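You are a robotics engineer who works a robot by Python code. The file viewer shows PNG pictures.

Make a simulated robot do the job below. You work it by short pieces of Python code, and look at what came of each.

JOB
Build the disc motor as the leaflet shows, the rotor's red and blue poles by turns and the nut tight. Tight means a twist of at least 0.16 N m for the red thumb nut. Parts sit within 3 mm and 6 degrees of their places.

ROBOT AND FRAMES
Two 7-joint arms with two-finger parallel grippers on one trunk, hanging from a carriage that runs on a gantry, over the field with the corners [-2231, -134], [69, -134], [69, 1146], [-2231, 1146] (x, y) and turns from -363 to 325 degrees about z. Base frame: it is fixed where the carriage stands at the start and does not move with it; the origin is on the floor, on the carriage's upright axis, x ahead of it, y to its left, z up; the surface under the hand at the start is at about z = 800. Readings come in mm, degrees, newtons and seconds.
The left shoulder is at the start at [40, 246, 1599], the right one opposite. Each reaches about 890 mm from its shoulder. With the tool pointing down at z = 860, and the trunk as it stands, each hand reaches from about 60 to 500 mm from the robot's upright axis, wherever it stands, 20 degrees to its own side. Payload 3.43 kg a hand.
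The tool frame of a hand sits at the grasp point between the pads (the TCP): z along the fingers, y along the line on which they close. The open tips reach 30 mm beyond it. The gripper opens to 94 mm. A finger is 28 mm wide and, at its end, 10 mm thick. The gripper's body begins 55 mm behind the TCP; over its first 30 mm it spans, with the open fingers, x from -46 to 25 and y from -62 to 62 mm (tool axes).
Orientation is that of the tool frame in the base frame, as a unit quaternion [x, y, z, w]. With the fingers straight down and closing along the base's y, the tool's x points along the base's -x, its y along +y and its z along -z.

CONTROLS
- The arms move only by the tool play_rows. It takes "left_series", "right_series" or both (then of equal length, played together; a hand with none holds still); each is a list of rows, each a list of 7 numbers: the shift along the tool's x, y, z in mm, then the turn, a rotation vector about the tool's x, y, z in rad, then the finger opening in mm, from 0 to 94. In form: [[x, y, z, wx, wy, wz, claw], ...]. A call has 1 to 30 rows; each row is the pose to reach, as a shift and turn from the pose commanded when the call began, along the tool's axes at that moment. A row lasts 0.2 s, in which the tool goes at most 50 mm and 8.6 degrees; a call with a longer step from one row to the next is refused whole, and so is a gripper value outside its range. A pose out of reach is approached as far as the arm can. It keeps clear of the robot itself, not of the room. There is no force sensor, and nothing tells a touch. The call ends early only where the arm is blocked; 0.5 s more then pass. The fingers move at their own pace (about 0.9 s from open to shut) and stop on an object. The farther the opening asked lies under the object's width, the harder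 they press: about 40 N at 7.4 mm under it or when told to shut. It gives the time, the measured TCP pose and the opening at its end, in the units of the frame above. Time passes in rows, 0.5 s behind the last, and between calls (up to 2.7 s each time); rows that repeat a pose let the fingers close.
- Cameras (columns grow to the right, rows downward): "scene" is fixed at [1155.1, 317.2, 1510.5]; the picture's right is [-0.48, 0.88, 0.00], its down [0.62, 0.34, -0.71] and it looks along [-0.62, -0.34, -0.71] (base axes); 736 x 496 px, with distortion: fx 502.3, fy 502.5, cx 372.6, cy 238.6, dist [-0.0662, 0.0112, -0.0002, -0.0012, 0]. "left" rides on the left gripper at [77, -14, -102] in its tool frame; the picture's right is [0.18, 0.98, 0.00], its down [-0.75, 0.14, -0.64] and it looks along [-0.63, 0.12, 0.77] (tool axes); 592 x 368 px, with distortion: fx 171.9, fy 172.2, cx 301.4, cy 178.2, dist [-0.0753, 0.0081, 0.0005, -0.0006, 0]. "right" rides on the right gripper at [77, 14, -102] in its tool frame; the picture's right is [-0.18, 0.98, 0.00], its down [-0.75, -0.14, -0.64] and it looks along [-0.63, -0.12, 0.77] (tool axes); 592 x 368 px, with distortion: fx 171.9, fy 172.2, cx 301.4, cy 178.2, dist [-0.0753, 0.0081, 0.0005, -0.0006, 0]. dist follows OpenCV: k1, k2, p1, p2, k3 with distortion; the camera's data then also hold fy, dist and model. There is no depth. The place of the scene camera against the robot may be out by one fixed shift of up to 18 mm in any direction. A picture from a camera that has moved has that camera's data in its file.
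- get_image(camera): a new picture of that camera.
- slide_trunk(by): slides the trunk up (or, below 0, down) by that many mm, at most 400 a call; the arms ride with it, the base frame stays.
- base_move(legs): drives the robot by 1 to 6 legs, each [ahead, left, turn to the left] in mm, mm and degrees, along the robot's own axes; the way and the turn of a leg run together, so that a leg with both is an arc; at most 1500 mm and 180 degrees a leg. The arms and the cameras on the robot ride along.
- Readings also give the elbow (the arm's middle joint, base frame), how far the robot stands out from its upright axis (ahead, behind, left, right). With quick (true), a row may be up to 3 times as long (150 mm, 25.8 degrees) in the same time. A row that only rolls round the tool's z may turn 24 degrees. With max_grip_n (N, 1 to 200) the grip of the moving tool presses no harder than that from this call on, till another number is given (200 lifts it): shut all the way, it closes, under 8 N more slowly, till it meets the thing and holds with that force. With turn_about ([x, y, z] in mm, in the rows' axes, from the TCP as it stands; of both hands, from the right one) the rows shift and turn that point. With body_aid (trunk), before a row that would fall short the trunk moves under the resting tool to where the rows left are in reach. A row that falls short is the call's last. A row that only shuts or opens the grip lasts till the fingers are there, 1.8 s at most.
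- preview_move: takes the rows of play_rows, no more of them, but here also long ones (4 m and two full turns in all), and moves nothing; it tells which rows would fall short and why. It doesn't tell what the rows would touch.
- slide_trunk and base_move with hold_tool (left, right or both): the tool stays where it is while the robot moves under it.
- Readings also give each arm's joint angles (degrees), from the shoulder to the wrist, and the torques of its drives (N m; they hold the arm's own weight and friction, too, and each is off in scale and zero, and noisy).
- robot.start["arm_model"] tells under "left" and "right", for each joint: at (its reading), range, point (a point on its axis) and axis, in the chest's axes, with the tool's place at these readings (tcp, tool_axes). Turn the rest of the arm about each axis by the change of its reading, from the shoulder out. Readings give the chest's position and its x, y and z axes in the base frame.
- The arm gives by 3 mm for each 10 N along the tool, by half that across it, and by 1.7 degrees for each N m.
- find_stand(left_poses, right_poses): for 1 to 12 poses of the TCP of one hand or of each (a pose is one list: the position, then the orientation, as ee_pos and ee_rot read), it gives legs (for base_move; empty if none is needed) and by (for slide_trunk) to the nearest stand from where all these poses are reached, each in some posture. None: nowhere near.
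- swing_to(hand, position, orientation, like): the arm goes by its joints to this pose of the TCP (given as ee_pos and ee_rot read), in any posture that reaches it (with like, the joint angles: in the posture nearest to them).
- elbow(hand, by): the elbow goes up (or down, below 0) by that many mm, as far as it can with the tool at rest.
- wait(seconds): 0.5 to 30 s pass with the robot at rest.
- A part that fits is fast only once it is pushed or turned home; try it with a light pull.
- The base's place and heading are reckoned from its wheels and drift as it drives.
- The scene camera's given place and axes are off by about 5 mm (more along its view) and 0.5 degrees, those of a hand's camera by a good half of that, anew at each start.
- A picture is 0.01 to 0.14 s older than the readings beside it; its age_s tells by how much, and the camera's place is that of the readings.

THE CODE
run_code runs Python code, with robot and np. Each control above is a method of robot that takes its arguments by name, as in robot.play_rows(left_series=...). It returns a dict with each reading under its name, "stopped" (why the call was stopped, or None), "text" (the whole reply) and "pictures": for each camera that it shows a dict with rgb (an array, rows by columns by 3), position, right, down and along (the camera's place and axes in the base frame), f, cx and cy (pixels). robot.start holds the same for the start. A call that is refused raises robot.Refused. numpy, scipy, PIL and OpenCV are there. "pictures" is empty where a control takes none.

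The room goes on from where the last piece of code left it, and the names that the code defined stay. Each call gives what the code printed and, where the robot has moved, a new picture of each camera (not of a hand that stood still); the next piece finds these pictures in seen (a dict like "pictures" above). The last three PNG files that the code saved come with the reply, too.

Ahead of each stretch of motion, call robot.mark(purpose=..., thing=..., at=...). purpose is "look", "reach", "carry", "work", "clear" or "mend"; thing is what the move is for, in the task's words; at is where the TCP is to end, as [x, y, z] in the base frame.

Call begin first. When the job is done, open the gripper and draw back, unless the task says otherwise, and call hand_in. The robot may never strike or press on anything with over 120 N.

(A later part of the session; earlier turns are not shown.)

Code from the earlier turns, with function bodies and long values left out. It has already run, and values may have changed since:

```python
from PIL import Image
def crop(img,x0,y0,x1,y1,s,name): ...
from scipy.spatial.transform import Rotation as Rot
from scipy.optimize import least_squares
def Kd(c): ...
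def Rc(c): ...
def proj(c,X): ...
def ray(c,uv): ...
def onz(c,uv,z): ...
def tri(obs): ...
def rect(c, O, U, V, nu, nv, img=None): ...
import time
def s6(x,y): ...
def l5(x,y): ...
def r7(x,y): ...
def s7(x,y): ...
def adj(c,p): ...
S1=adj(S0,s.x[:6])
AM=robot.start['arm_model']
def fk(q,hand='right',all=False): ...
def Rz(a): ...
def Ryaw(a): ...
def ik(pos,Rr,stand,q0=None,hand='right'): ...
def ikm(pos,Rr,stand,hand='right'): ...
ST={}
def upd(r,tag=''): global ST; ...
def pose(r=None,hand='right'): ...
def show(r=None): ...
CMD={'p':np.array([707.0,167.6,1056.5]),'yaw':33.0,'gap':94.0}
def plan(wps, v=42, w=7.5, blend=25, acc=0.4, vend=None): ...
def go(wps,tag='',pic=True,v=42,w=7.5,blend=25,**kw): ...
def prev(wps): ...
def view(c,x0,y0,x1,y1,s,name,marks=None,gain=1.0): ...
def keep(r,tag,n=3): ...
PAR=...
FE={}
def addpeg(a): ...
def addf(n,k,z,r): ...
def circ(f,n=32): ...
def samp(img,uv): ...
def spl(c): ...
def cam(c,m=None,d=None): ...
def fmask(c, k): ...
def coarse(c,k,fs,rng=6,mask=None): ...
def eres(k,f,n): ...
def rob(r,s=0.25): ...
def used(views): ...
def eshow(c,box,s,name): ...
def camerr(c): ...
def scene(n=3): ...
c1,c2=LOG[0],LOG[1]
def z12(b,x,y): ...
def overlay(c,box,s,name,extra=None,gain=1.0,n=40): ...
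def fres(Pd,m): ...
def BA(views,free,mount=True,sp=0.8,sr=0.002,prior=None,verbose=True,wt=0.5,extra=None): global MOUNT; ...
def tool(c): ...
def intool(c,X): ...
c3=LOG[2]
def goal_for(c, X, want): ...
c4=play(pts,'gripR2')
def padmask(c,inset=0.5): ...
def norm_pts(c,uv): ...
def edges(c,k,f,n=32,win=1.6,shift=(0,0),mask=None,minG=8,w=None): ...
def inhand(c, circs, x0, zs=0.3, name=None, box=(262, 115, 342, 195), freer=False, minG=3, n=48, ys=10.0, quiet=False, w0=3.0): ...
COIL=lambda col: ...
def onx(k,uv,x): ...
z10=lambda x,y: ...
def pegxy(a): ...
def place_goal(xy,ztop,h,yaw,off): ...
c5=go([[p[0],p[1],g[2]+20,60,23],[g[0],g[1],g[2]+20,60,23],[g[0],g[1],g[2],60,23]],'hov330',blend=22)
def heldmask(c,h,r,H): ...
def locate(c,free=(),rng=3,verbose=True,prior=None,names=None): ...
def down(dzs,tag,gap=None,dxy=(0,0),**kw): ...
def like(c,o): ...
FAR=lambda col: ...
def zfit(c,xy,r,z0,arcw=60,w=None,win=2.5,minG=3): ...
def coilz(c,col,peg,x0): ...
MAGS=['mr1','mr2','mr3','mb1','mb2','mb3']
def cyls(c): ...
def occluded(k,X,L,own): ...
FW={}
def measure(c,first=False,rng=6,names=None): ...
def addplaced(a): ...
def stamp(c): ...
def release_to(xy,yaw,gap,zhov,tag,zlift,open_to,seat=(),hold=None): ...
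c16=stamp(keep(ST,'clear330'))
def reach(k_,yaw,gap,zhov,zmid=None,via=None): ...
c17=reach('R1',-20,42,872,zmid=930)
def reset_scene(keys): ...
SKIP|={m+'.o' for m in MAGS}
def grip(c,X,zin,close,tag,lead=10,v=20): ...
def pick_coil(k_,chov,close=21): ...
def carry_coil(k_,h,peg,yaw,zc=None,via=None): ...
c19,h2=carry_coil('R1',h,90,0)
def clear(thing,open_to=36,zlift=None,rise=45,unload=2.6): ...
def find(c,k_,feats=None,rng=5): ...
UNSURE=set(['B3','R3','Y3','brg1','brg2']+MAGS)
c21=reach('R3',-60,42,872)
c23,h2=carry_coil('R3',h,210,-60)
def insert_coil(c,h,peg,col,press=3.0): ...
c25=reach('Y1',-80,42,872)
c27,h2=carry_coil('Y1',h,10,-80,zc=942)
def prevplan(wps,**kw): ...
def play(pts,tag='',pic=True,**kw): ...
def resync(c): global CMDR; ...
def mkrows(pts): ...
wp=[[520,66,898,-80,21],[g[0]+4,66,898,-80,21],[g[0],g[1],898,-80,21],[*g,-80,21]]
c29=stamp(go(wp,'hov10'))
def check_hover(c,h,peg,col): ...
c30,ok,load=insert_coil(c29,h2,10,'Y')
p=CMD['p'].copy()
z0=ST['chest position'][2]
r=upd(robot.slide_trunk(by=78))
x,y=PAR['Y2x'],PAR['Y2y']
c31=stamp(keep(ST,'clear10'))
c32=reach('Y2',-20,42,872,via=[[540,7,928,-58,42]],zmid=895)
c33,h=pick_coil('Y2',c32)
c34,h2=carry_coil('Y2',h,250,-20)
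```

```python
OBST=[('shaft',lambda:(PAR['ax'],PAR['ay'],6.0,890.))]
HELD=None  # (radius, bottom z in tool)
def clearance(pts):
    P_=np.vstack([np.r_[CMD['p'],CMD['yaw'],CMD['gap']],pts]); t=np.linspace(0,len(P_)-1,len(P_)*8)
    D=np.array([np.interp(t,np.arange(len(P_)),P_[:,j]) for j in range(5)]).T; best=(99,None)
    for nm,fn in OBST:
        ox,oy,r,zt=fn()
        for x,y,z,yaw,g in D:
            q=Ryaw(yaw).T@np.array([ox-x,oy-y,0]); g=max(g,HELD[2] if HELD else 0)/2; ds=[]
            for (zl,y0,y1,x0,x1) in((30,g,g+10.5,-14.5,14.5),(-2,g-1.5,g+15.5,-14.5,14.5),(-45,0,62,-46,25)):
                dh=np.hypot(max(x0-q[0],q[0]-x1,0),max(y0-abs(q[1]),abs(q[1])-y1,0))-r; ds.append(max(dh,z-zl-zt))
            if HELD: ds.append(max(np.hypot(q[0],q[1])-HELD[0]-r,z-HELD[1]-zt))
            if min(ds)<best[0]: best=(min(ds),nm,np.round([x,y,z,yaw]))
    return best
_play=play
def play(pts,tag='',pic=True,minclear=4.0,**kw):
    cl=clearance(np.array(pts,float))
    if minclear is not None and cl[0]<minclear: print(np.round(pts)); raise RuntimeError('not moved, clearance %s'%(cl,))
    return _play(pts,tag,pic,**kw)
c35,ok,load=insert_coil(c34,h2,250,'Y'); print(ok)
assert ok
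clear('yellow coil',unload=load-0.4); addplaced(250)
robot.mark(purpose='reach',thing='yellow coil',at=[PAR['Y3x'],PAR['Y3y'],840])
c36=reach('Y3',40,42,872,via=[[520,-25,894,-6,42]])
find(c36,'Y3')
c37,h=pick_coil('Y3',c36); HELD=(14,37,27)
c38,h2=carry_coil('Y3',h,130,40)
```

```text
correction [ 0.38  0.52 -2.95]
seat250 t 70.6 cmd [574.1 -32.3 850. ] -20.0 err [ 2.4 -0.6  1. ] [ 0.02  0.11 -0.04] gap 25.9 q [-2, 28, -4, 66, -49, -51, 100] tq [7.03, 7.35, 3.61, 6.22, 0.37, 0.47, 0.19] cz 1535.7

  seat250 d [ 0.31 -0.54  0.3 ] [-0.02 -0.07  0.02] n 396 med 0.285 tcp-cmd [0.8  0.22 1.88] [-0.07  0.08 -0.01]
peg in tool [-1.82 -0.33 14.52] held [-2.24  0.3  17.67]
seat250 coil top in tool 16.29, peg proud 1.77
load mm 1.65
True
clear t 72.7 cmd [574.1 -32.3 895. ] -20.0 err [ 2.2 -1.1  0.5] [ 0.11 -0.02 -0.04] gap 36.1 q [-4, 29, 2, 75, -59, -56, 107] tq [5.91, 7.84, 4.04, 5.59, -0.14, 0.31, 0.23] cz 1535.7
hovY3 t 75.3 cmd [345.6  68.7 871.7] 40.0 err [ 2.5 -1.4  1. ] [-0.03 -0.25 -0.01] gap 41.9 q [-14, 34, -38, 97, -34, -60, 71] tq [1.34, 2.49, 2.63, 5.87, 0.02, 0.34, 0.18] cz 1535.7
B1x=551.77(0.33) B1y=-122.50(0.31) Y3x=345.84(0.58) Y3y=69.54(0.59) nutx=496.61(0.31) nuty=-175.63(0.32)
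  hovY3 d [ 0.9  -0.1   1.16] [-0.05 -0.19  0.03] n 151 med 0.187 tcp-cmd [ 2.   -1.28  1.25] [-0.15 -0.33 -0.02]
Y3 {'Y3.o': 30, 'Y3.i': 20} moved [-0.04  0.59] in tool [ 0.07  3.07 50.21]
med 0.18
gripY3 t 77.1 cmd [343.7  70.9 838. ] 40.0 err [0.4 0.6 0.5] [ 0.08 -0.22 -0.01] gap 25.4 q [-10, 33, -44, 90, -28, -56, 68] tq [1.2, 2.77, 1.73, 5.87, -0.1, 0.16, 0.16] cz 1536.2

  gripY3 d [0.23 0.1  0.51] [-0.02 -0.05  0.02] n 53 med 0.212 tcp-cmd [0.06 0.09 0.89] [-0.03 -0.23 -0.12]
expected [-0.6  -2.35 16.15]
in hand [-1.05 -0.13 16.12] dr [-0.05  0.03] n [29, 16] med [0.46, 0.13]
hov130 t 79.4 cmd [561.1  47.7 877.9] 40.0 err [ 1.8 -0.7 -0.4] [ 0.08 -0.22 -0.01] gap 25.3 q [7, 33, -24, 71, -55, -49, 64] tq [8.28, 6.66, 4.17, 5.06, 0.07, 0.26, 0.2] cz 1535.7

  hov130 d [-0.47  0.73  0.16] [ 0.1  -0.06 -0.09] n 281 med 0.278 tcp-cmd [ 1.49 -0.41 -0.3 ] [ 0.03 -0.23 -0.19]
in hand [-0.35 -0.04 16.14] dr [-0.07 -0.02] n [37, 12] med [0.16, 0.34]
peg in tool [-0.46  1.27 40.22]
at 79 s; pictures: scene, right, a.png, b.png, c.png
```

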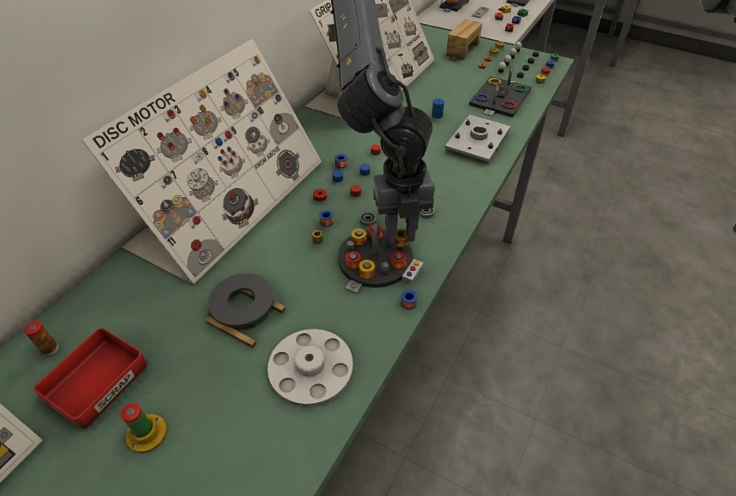

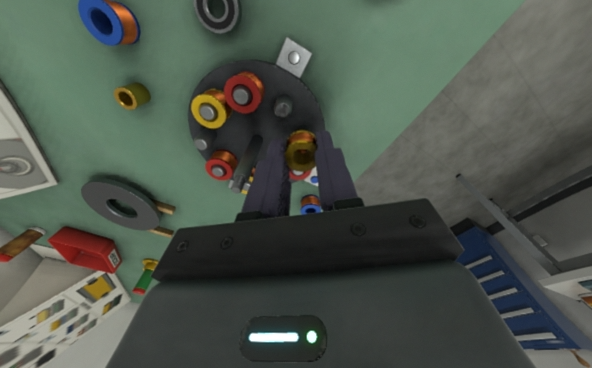

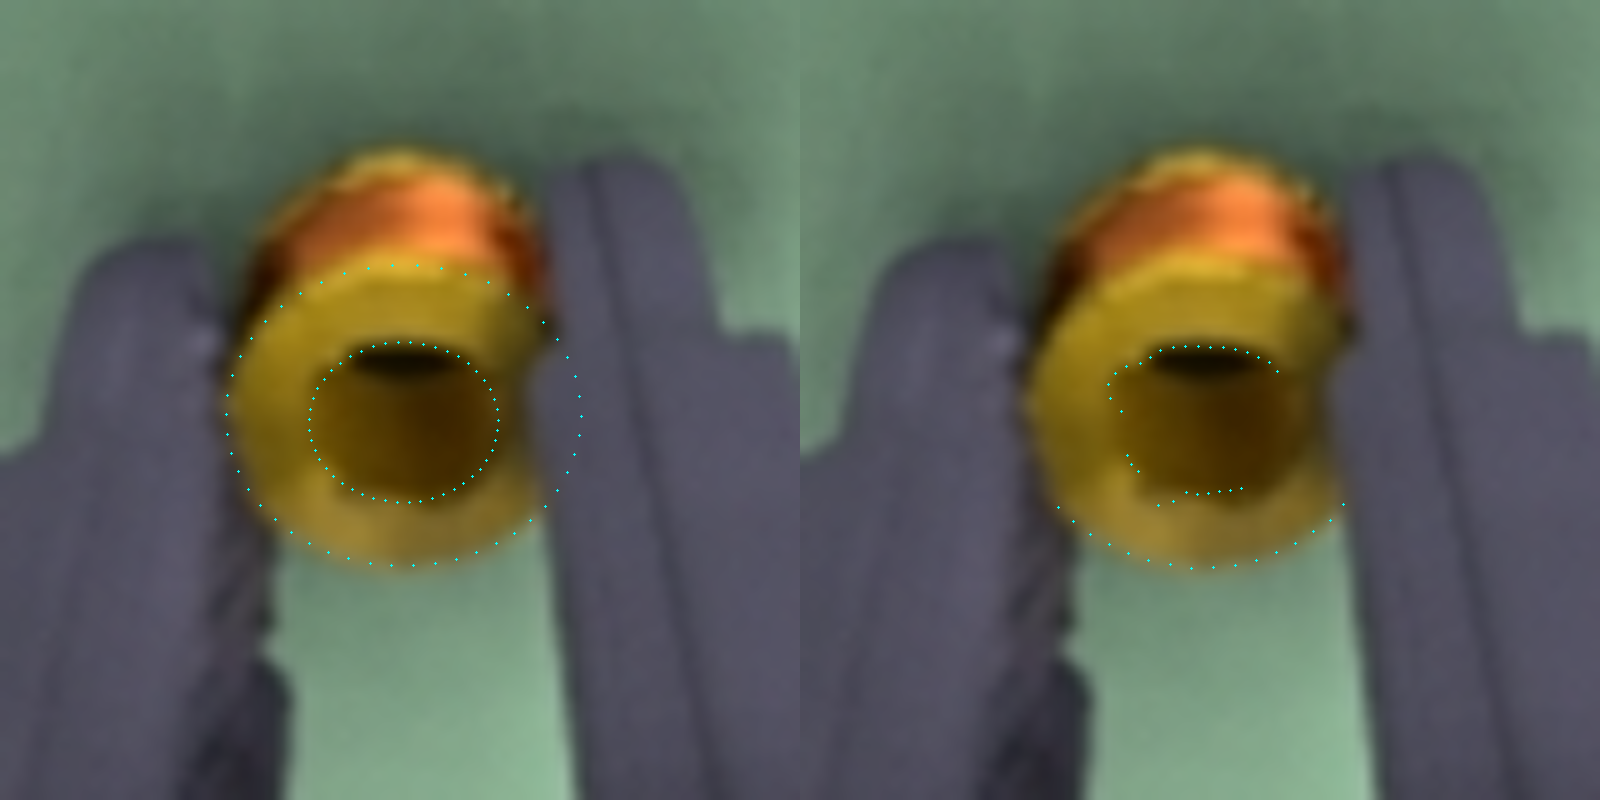

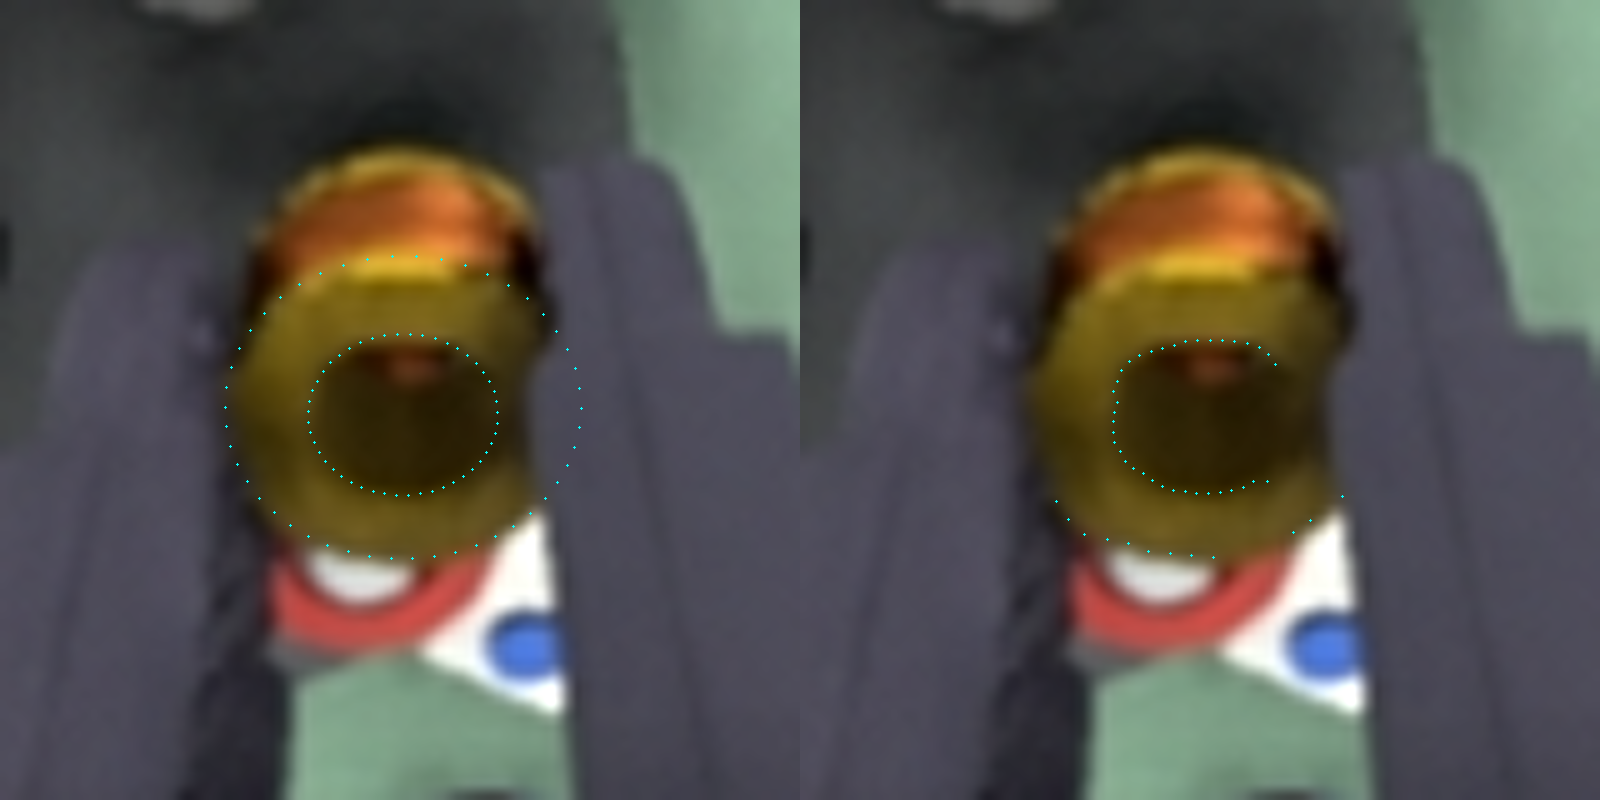

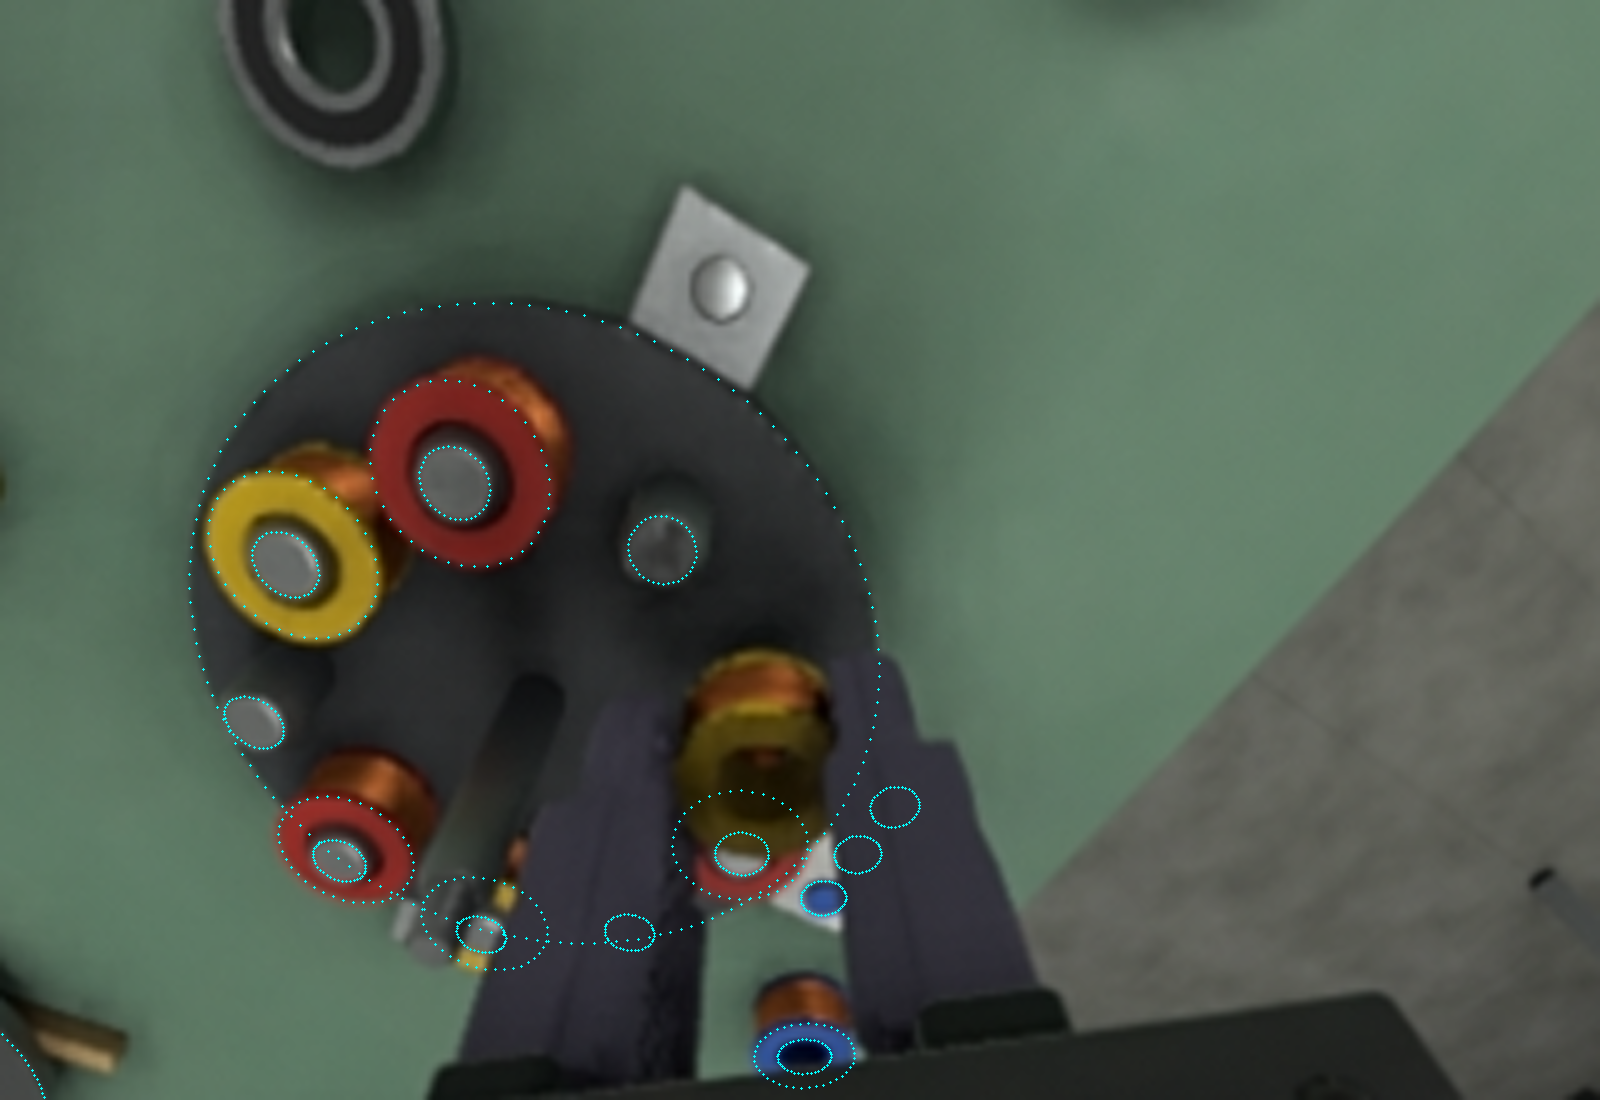

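```python
h2[0]=-0.7
c39,ok,load=insert_coil(c38,h2,130,'Y'); print(ok)
assert ok
HELD=None
clear('yellow coil',unload=load-0.4); addplaced(130)
print(onx(S1,[[253,39]],385),onx(S1,[[82,139]],808),onz(S1,cs_:=[[321.5,161.5],[194,283.5]],801))
x,y=PAR['B3x'],PAR['B3y']
prev([[x,y,893,70,42],[x,y,838,70,42],[x,y,897,70,42],[546,20,897,80,21],[546,20,848,80,21]])
```

```text
correction [-1.01  0.85 -2.38]
[[560.  49. 875.  40.  21.]
 [560.  49. 873.  40.  21.]
 [560.  49. 869.  40.  21.]
 [560.  49. 862.  40.  21.]
 [560.  49. 855.  40.  21.]
 [560.  49. 849.  40.  21.]]
Traceback (most recent call last):
  File "code50", line 3, in <module>
    c39,ok,load=insert_coil(c38,h2,130,'Y'); print(ok)
                ~~~~~~~~~~~^^^^^^^^^^^^^^^^
  File "code41", line 7, in insert_coil
    c2=stamp(play([[g[0],g[1],g[2]-d,y,gp] for d in ds],'seat%d'%peg)); c2['extra_mask']=c['extra_mask']; c2['skip']|={'p%d'%peg}
             ~~~~^^^^^^^^^^^^^^^^^^^^^^^^^^^^^^^^^^^^^^^^^^^^^^^^^^^^
  File "code49", line 19, in play
    if minclear is not None and cl[0]<minclear: print(np.round(pts)); raise RuntimeError('not moved, clearance %s'%(cl,))
                                                                      ^^^^^^^^^^^^^^^^^^^^^^^^^^^^^^^^^^^^^^^^^^^^^^^^^^^
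RuntimeError: not moved, clearance (np.float64(3.974633722171234), 'shaft', array([560.,  49., 849.,  40.]))
at 79 s; pictures: none, as the robot has not moved
```

```python
ims=[]
for a in (c1,c25,c27,c16,c4,c2):
    k=cam(a); 
    if a is c16 and 'd' not in a: locate(a)
    u=proj(k,[[PAR['ax'],PAR['ay'],878]])[0]; x0=int(np.clip(u[0]-25,0,592-50)); y0=int(np.clip(u[1]-25,0,368-50))
    m=np.vstack([proj(k,circ((PAR['ax'],PAR['ay'],z,r),30)) for z,r in((888,3),(874,6))])
    ims.append(view(a,x0,y0,x0+50,y0+50,10,None,m,gain=1.6))
Image.fromarray(np.vstack([np.hstack(ims[:3]),np.hstack(ims[3:])])).save('a.png')
```

```text
at 79 s; pictures: a.png
```

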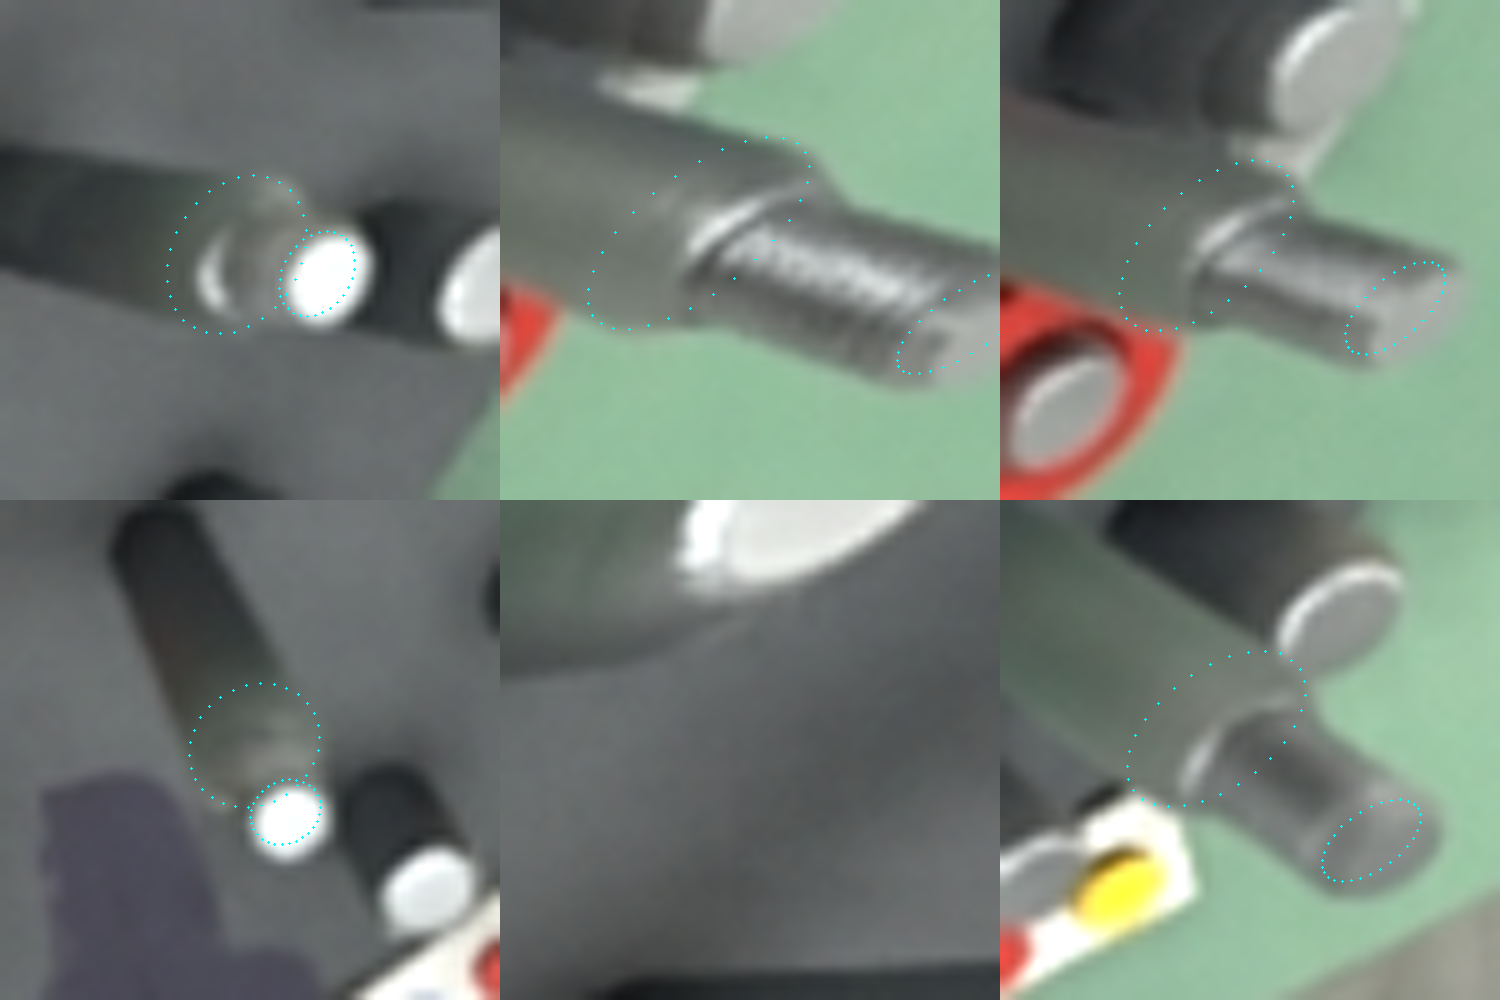

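```python
PAR.update(zs=889.3,rs=3.5)
def clearance(pts):
    P_=np.vstack([np.r_[CMD['p'],CMD['yaw'],CMD['gap']],pts]); t=np.linspace(0,len(P_)-1,len(P_)*8)
    D=np.array([np.interp(t,np.arange(len(P_)),P_[:,j]) for j in range(5)]).T; best=(99,None)
    for nm,fn in OBST:
        ox,oy,r,zt=fn()
        for x,y,z,yaw,g in D:
            q=Ryaw(yaw).T@np.array([ox-x,oy-y,0]); g=max(g,HELD[2] if HELD else 0)/2; ds=[]
            for (zl,y0,y1,x0,x1) in((30,g,g+10.5,-14.5,14.5),(-2,g-1.5,g+15.5,-14.5,14.5),(-47,g,g+17,-17,17),(-53,0,62,-46,25)):
                dh=np.hypot(max(x0-q[0],q[0]-x1,0),max(y0-abs(q[1]),abs(q[1])-y1,0))-r; ds.append(max(dh,z-zl-zt))
            if HELD and HELD[0]>0: ds.append(max(np.hypot(q[0],q[1])-HELD[0]-r,z-HELD[1]-zt))
            if min(ds)<best[0]: best=(min(ds),nm,np.round([x,y,z,yaw]))
    return best
c39,ok,load=insert_coil(c38,h2,130,'Y'); print(ok)
assert ok
HELD=None
clear('yellow coil',unload=load-0.4); addplaced(130)
print(onx(S1,[[253,39]],385),onx(S1,[[82,139]],808),onz(S1,[[321.5,161.5],[194,283.5]],801))
x,y=PAR['B3x'],PAR['B3y']
prev([[x,y,893,70,42],[x,y,838,70,42],[x,y,897,70,42],[546,20,897,80,21],[546,20,848,80,21]])
```

```text
correction [-1.01  0.85 -2.38]
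seat130 t 80.8 cmd [560.1  48.6 849. ] 40.0 err [ 1.3 -0.8  1.9] [-0.07 -0.15 -0.23] gap 25.3 q [8, 31, -27, 65, -49, -46, 60] tq [7.51, 6.23, 3.97, 5.18, -0.04, 0.28, 0.19] cz 1535.7

  seat130 d [0.29 0.06 0.45] [ 0.01 -0.03  0.  ] n 252 med 0.233 tcp-cmd [ 0.82 -0.38  2.08] [-0.04 -0.2  -0.22]
peg in tool [-1.29 -0.53 13.73] held [-0.7  -0.04 16.14]
seat130 coil top in tool 15.62, peg proud 1.89
load mm 2.39
True
clear t 82.5 cmd [560.1  48.6 894. ] 40.0 err [ 1.8 -1.2  2.1] [-0.03 -0.25 -0.12] gap 36.0 q [6, 34, -22, 75, -59, -51, 68] tq [8.36, 5.35, 4.38, 5.05, -0.08, 0.26, 0.14] cz 1535.6
[[ 385.         -392.25907092 1066.35021458]] [[ 808.         -394.70183005 1067.92635235]] [[ 382.21612722 -245.9453251   801.        ]
 [ 806.83422099 -246.31608532  801.        ]]
every row is in reach
at 83 s; pictures: scene, right, a.png
```

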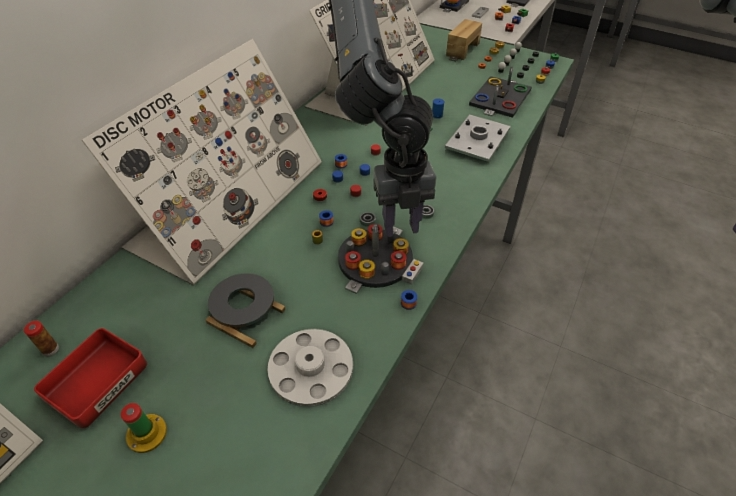

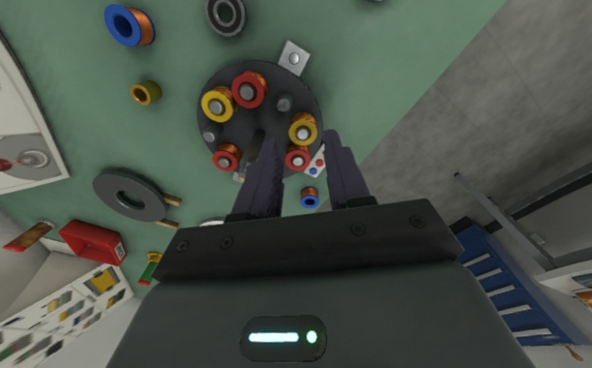

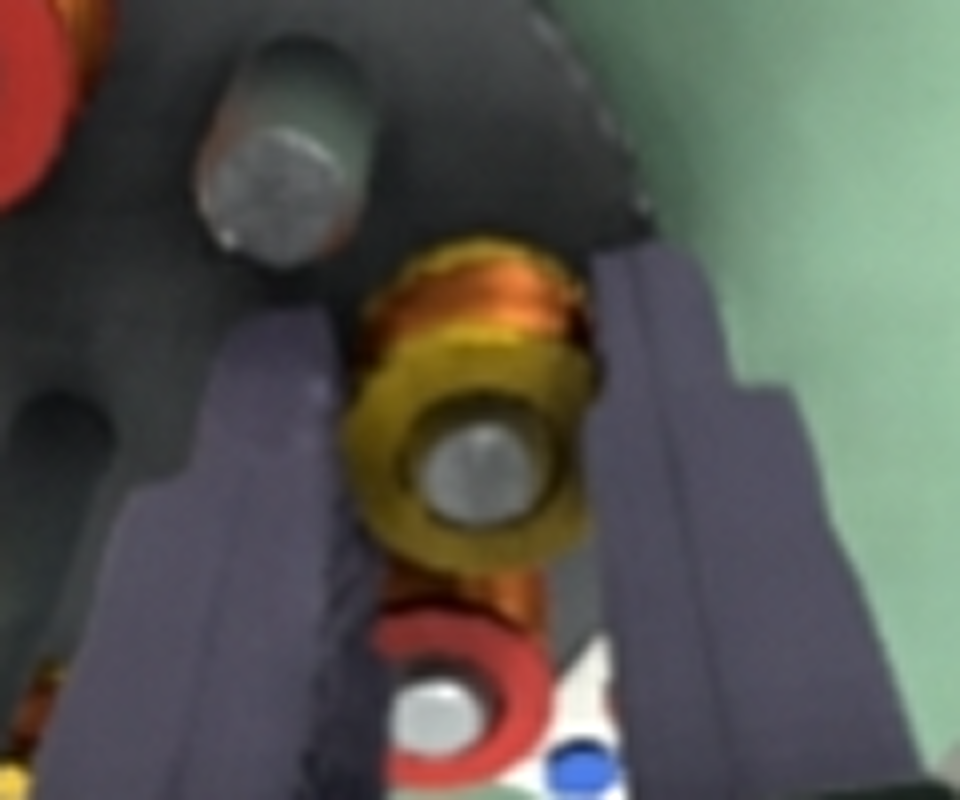

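```python
def stand_now():
    cp=ST['chest position']; return (cp[0],cp[1],33.0,cp[2])
def ik5(pos,yaw,j5,stand=None,q0=None):
    x,y,h_,z=stand or stand_now(); p=Rz(-h_)@(np.array(pos)-[x,y,z]); Rt=Rz(-h_)@Ryaw(yaw); rg=np.array(AM['right']['range'])
    q0=np.clip(np.array(ST['right_joint angles'] if q0 is None else q0,float),rg[:,0]+1,rg[:,1]-1)
    def f(q):
        a,b=fk(q); return np.r_[a-p,Rot.from_matrix(b@Rt.T).as_rotvec()*300,(q[4]-j5)*0.3]
    s=least_squares(f,q0,bounds=(rg[:,0],rg[:,1]),max_nfev=40); a,b,pts=fk(s.x,all=True); Wd=pts@Rz(h_).T+[x,y,z]
    print(np.round(pos),yaw,'q',s.x.round(0),'err',np.linalg.norm(s.fun[:6]).round(1),'elbow',Wd[3].round(0),'J5',Wd[4].round(0),'J6',Wd[5].round(0))
for j5 in(-75,-55,-30,0): ik5([372,-197,840],70,j5)
print(onz(S1,[[0,343],[60,298],[125,250],[305,104]],801))
```

```text
[ 372 -197  840] 70 q [-39.  10.  28.  86. -38. -47. -25.] err 1.5 elbow [ 111. -217. 1261.] J5 [ 333. -238. 1084.] J6 [ 373. -198. 1031.]
[ 372 -197  840] 70 q [-39.  10.  28.  86. -37. -47. -25.] err 0.7 elbow [ 111. -218. 1262.] J5 [ 332. -238. 1084.] J6 [ 372. -197. 1030.]
[ 372 -197  840] 70 q [-43.  38.  -2.  87. -30. -32.  10.] err 0.0 elbow [ 207. -316. 1320.] J5 [ 365. -238. 1096.] J6 [ 372. -197. 1030.]
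[ 372 -197  840] 70 q [  27.   65. -119.   89.   -0.  -21.   65.] err 0.0 elbow [ 443. -267. 1379.] J5 [ 392. -217. 1103.] J6 [ 372. -197. 1030.]
[[1069.82612115 -445.84575897  801.        ]
 [ 953.90681599 -437.65385588  801.        ]
 [ 810.25677825 -426.76037355  801.        ]
 [ 183.86889485 -430.00849194  801.        ]]
at 83 s; pictures: none, as the robot has not moved
```

```python
OFF=np.array([1.0,-0.5,0.6])
robot.mark(purpose='reach',thing='blue coil',at=[PAR['B3x'],PAR['B3y'],840])
c40=reach('B3',62,42,872,via=[[515,25,893,44,42]])
find(c40,'B3'); overlay(c40,(100,0,500,220),4,'a.png')
```

```text
hovB3 t 85.0 cmd [ 371.  -196.9  871.4] 62.0 err [ 1.9 -0.  -0.3] [ 0.06 -0.1   0.01] gap 42.3 q [-41, 60, -25, 96, -21, -28, 42] tq [-3.72, 9.36, 2.98, 2.63, -0.11, 0.09, 0.17] cz 1536.0
B3x=373.39(0.88) B3y=-200.50(0.88)
  hovB3 d [-0.    0.01  0.09] [0. 0. 0.] n 53 med 0.173 tcp-cmd [ 1.26  1.48 -1.42] [-0.02 -0.01  0.03]
B3 {'B3.o': 32, 'B3.i': 20} moved [ 1.35 -3.14] in tool [ 4.   -3.35 47.26]
med 0.18
at 85 s; pictures: scene, right, a.png
```

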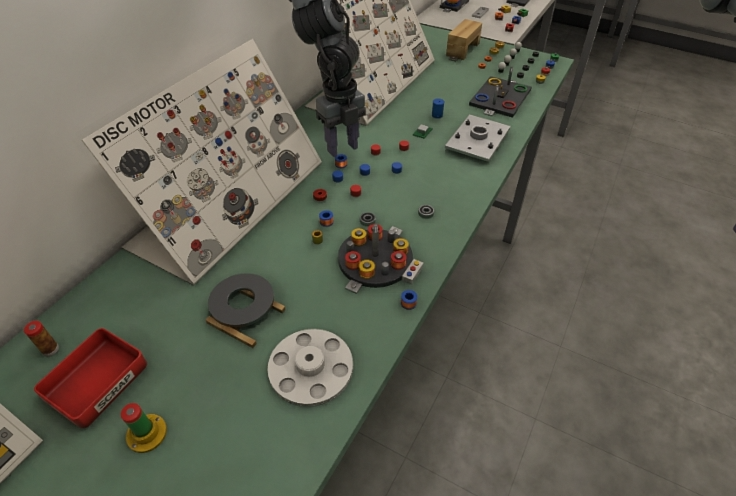

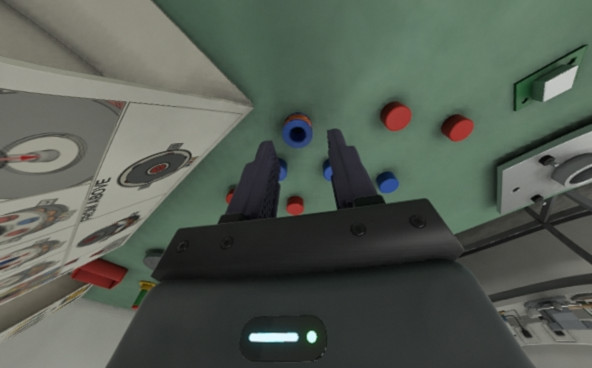

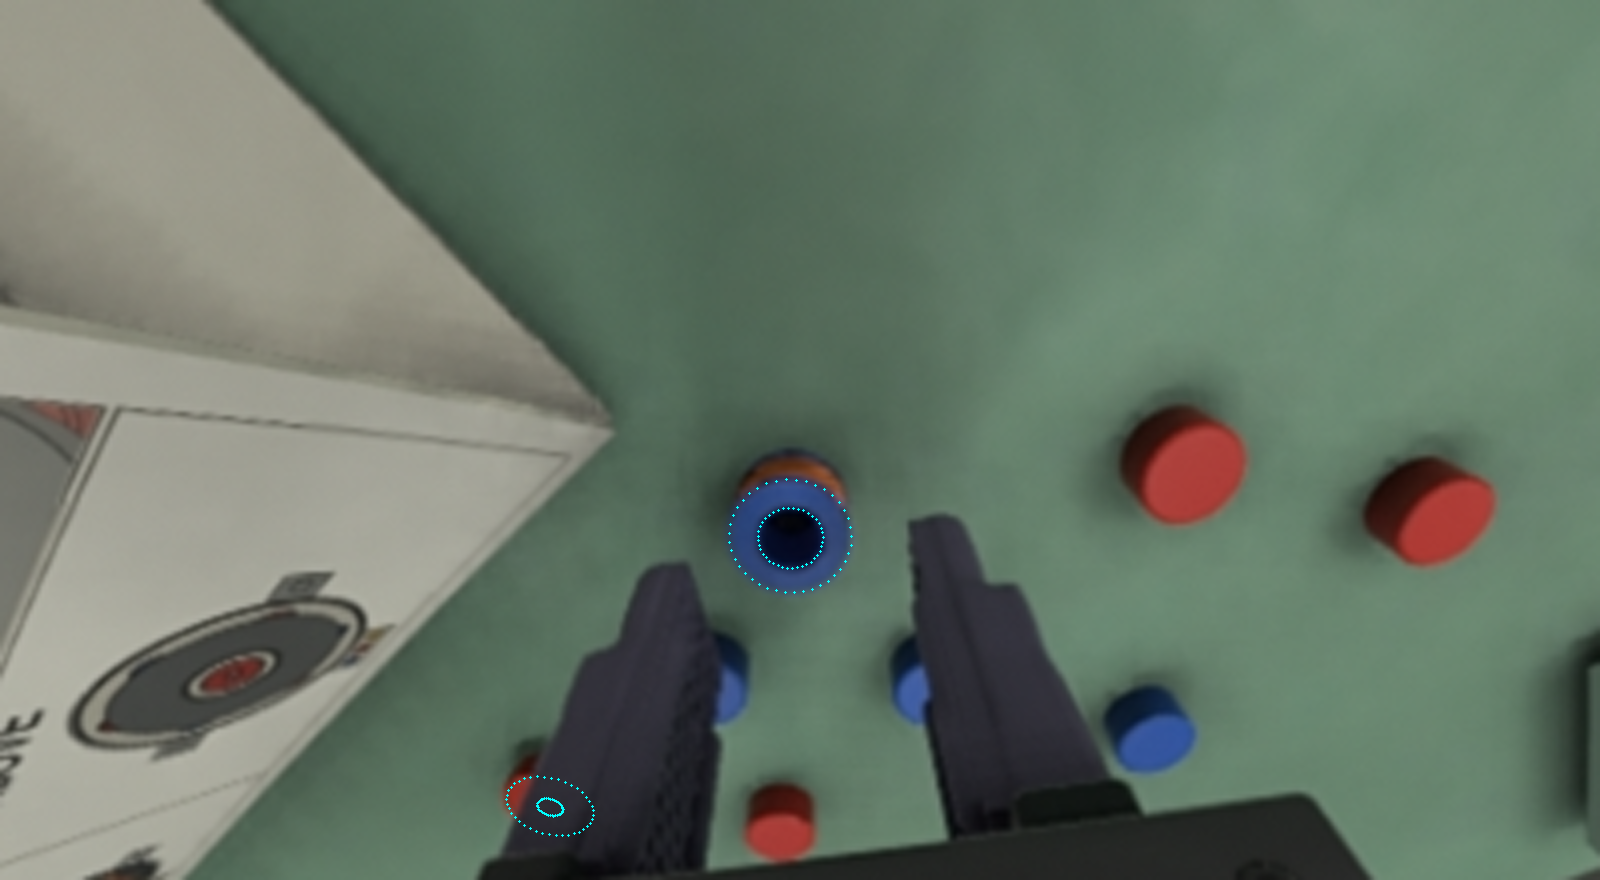

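```python
PAR.update(rbr=15.9,rb1=13.6,rb2=8.8,rbi=6.5,zbr=812.3,zm=817.,rm=11.)
for k_ in('brg1','brg2'):
    addf(k_+'.a',k_,'zbr','rb1');addf(k_+'.b',k_,'zbr','rb2');addf(k_+'.i',k_,'zbr','rbi')
    FW[k_+'.o']=[-1,-.3,-1];FW[k_+'.a']=[1,1,1];FW[k_+'.b']=[-1,-1,-1];FW[k_+'.i']=[1,1,1]
NEW=[k_+s_ for k_ in('brg1','brg2') for s_ in('.o','.a','.b','.i')]+[m+'.o' for m in MAGS]
def init_xy(k_,c,z,rng=7):
    k=cam(c); fs=[FE[n](PAR) for n in NEW if n.split('.')[0]==k_]; sh=coarse(c,k,fs,rng,fmask(c,k))
    u=proj(k,fs[0][:3])[0]+sh; X=onz(k,u,z)[0]; print(k_,sh,X.round(1)); PAR[k_+'x'],PAR[k_+'y']=X[:2]
for k_,c in(('mr2',c40),('mr3',c40),('mb3',c25),('mr1',c34),('mb1',c34),('mb2',c23),('brg1',c34),('brg2',c25)): init_xy(k_,c,PAR['zm'] if k_[0]=='m' else PAR['zbr'],4)
VS=[c1,c2,c3,c5,c16,c17,c19,c21,c23,c25,c27,c29,c31,c32,c34,c36,c38,c40]
locate(c31,verbose=False)
for a in VS:
    a['have']=set(a['have'])|set(NEW); a['skip']=set(a['skip'])-set(NEW)-{'B3.o','B3.i'}
SKIP-=set(NEW); UNSURE-=set(MAGS+['brg1','brg2'])
for a in VS: measure(a,True,0)
t0=time.time(); BA(VS,used(VS),verbose=False)
for a in VS: measure(a)
BA(VS,used(VS)); print(time.time()-t0)
overlay(c40,(200,60,520,220),5,'a.png'); overlay(c34,(40,0,360,200),5,'b.png'); overlay(c25,(120,0,440,230),5,'c.png')
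```

```text
mr2 [-3.   3.5] [ 293.3 -153.6  817. ]
mr3 [-3.   2.5] [ 245.2 -102.3  817. ]
mb3 [ 1. -1.] [330.5 -77.2 817. ]
mr1 [4. 1.] [ 446.1 -117.4  817. ]
mb1 [4.  0.5] [ 422.1 -177.5  817. ]
mb2 [ 1.  -0.5] [ 371.5 -137.1  817. ]
brg1 [2. 0.] [509.2 -51.7 812.3]
brg2 [2.5 0. ] [430.6  41.6 812.3]
B1x=552.57(0.31) B1y=-123.30(0.30) B2x=656.78(0.31) B2y=113.32(0.31) B3x=373.72(0.45) B3y=-199.73(0.45) C10x=640.49(0.31) C10y=20.53(0.29) C210x=551.33(0.25) C210y=-12.16(0.22) C250x=577.28(0.30) C250y=-33.29(0.27) C330x=634.04(0.29) C330y=-11.89(0.26) C90x=593.59(0.25) C90y=59.64(0.24) R1x=509.05(0.26) R1y=63.41(0.25) R2x=769.18(0.44) R2y=-41.75(0.40) R3x=254.38(0.54) R3y=74.28(0.52) Rp=47.92(0.07) Rt=77.83(0.13) Y1x=441.08(0.29) Y1y=-34.81(0.27) Y2x=362.39(0.36) Y2y=-17.36(0.33) Y3x=346.20(0.38) Y3y=68.88(0.36) ax=593.18(0.24) ay=11.74(0.22) brg1x=509.29(0.26) brg1y=-52.25(0.24) brg2x=430.33(0.29) brg2y=41.30(0.27) dl=0.02(0.08) dt=14.97(0.06) mb1x=423.41(0.41) mb1y=-177.27(0.42) mb2x=372.87(0.42) mb2y=-136.88(0.41) mb3x=331.04(0.41) mb3y=-78.09(0.38) mr1x=446.69(0.34) mr1y=-117.16(0.32) mr2x=293.49(0.50) mr2y=-153.54(0.46) mr3x=245.06(0.54) mr3y=-102.92(0.48) nutx=496.57(0.37) nuty=-175.72(0.42) rb=69.90(0.12) rb1=13.37(0.03) rb2=9.11(0.03) rbi=6.69(0.04) rbr=15.81(0.04) rci=7.40(0.03) rco=13.91(0.02) rii=21.67(0.10) ringx=801.17(0.55) ringy=-137.38(0.46) rio=56.06(0.14) rm=11.66(0.03) rn=14.41(0.09) rni=3.86(0.10) rotorx=846.03(0.57) rotory=36.13(0.45) rp=5.44(0.02) rrd=66.12(0.13) rrh=3.39(0.23) rspi=6.37(0.06) rt=5.27(0.03) spacerx=606.24(0.32) spacery=-109.24(0.31) zb=813.21(1.47) zbr=812.38(1.46) zc=822.11(1.46) zcp=834.33(1.46) zm=817.52(1.47) zn=815.94(1.48) zp=836.92(1.46) zr=827.84(1.49) zrd=812.02(1.48) zri=819.67(1.49) zsp=822.01(1.49) zt=817.82(1.47) fz=25.73(1.45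) fw=13.37(0.20) fg=0.67(0.21)
mount [0.19 1.76 7.55] [ 0.15 -0.09  0.22] sd [0.18 0.93 1.16] [0.04 0.06 0.06] cam in tool [ 70.87  13.04 -97.35]
  in1 d [ 1.16 -0.32  1.13] [-0.01 -0.07  0.28] n 456 med 0.166 tcp-cmd [-1.36 -0.96  0.88] [-0.15  0.21  0.19]
  hovR2 d [ 0.45  0.69 -0.43] [ 0.05 -0.02  0.06] n 367 med 0.181 tcp-cmd [-1.03 -0.75 -0.8 ] [ 0.13  0.11 -0.19]
  hovR2b d [ 0.55  0.27 -0.9 ] [-0.01  0.05 -0.02] n 309 med 0.218 tcp-cmd [ 1.18 -1.57 -1.61] [ 0.05  0.3  -0.14]
  hov330 d [ 0.65  0.07 -0.44] [-0.04 -0.01 -0.07] n 347 med 0.185 tcp-cmd [ 0.48 -2.44 -1.01] [-0.    0.23 -0.19]
  clear330 d [-0.37 -0.04 -0.45] [-0.02 -0.05 -0.04] n 571 med 0.175 tcp-cmd [-0.07 -2.52 -0.22] [-0.29 -0.26  0.11]
  hovR1 d [-0.54 -0.69  0.41] [ 0.03  0.06 -0.05] n 555 med 0.197 tcp-cmd [-2.38 -0.12 -1.65] [-0.06 -0.16  0.26]
  hov90 d [-0.73  0.25 -0.2 ] [ 0.06  0.02 -0.06] n 344 med 0.224 tcp-cmd [-0.39 -1.45 -0.2 ] [ 0.18 -0.05 -0.15]
  hovR3 d [-0.48 -0.16 -0.13] [-0.01  0.04 -0.02] n 75 med 0.156 tcp-cmd [-2.21 -0.35 -1.26] [-0.12 -0.03 -0.07]
  hov210 d [-0.57 -0.53 -0.69] [-0.02  0.1  -0.01] n 854 med 0.163 tcp-cmd [ 1.23 -0.27 -0.92] [0.01 0.01 0.08]
  hovY1 d [0.55 0.38 0.02] [-0.01 -0.04 -0.07] n 569 med 0.186 tcp-cmd [ 1.31 -0.49 -0.84] [-0.1  -0.24  0.17]
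  hov10 d [-0.53  0.31 -1.18] [-0.01  0.09 -0.01] n 671 med 0.167 tcp-cmd [-198.37  -58.74   18.8 ] [-0.19 -0.18  0.18]
  hov10 d [-0.3   0.03  0.03] [ 0.01  0.06 -0.02] n 638 med 0.187 tcp-cmd [-0.08 -0.79  0.83] [-0.06  0.02  0.12]
  clear10 d [ 0.09 -0.08  0.18] [0.02 0.06 0.03] n 781 med 0.193 tcp-cmd [1.59 1.16 0.28] [-0.14 -0.    0.16]
  hovY2 d [0.28 0.09 0.24] [-0.09 -0.    0.03] n 348 med 0.162 tcp-cmd [ 3.3  -1.06  0.37] [ 0.07  0.02 -0.03]
  hov250 d [-0.67 -0.37  1.11] [-0.    0.11 -0.1 ] n 584 med 0.179 tcp-cmd [ 0.13 -0.27  0.34] [ 0.08  0.07 -0.14]
  hovY3 d [ 1.08 -0.72  1.04] [-0.04 -0.1   0.  ] n 303 med 0.187 tcp-cmd [ 2.03 -1.92  1.02] [-0.15 -0.23 -0.05]
  hov130 d [-0.44  0.54  0.07] [ 0.1   0.01 -0.04] n 345 med 0.222 tcp-cmd [ 1.36 -0.55 -0.48] [ 0.02 -0.16 -0.14]
  hovB3 d [-0.17  0.3   0.24] [ 0.07 -0.03  0.02] n 149 med 0.182 tcp-cmd [ 1.13  1.91 -1.18] [ 0.04 -0.04  0.05]
120.37367510795593
at 85 s; pictures: a.png, b.png, c.png
```

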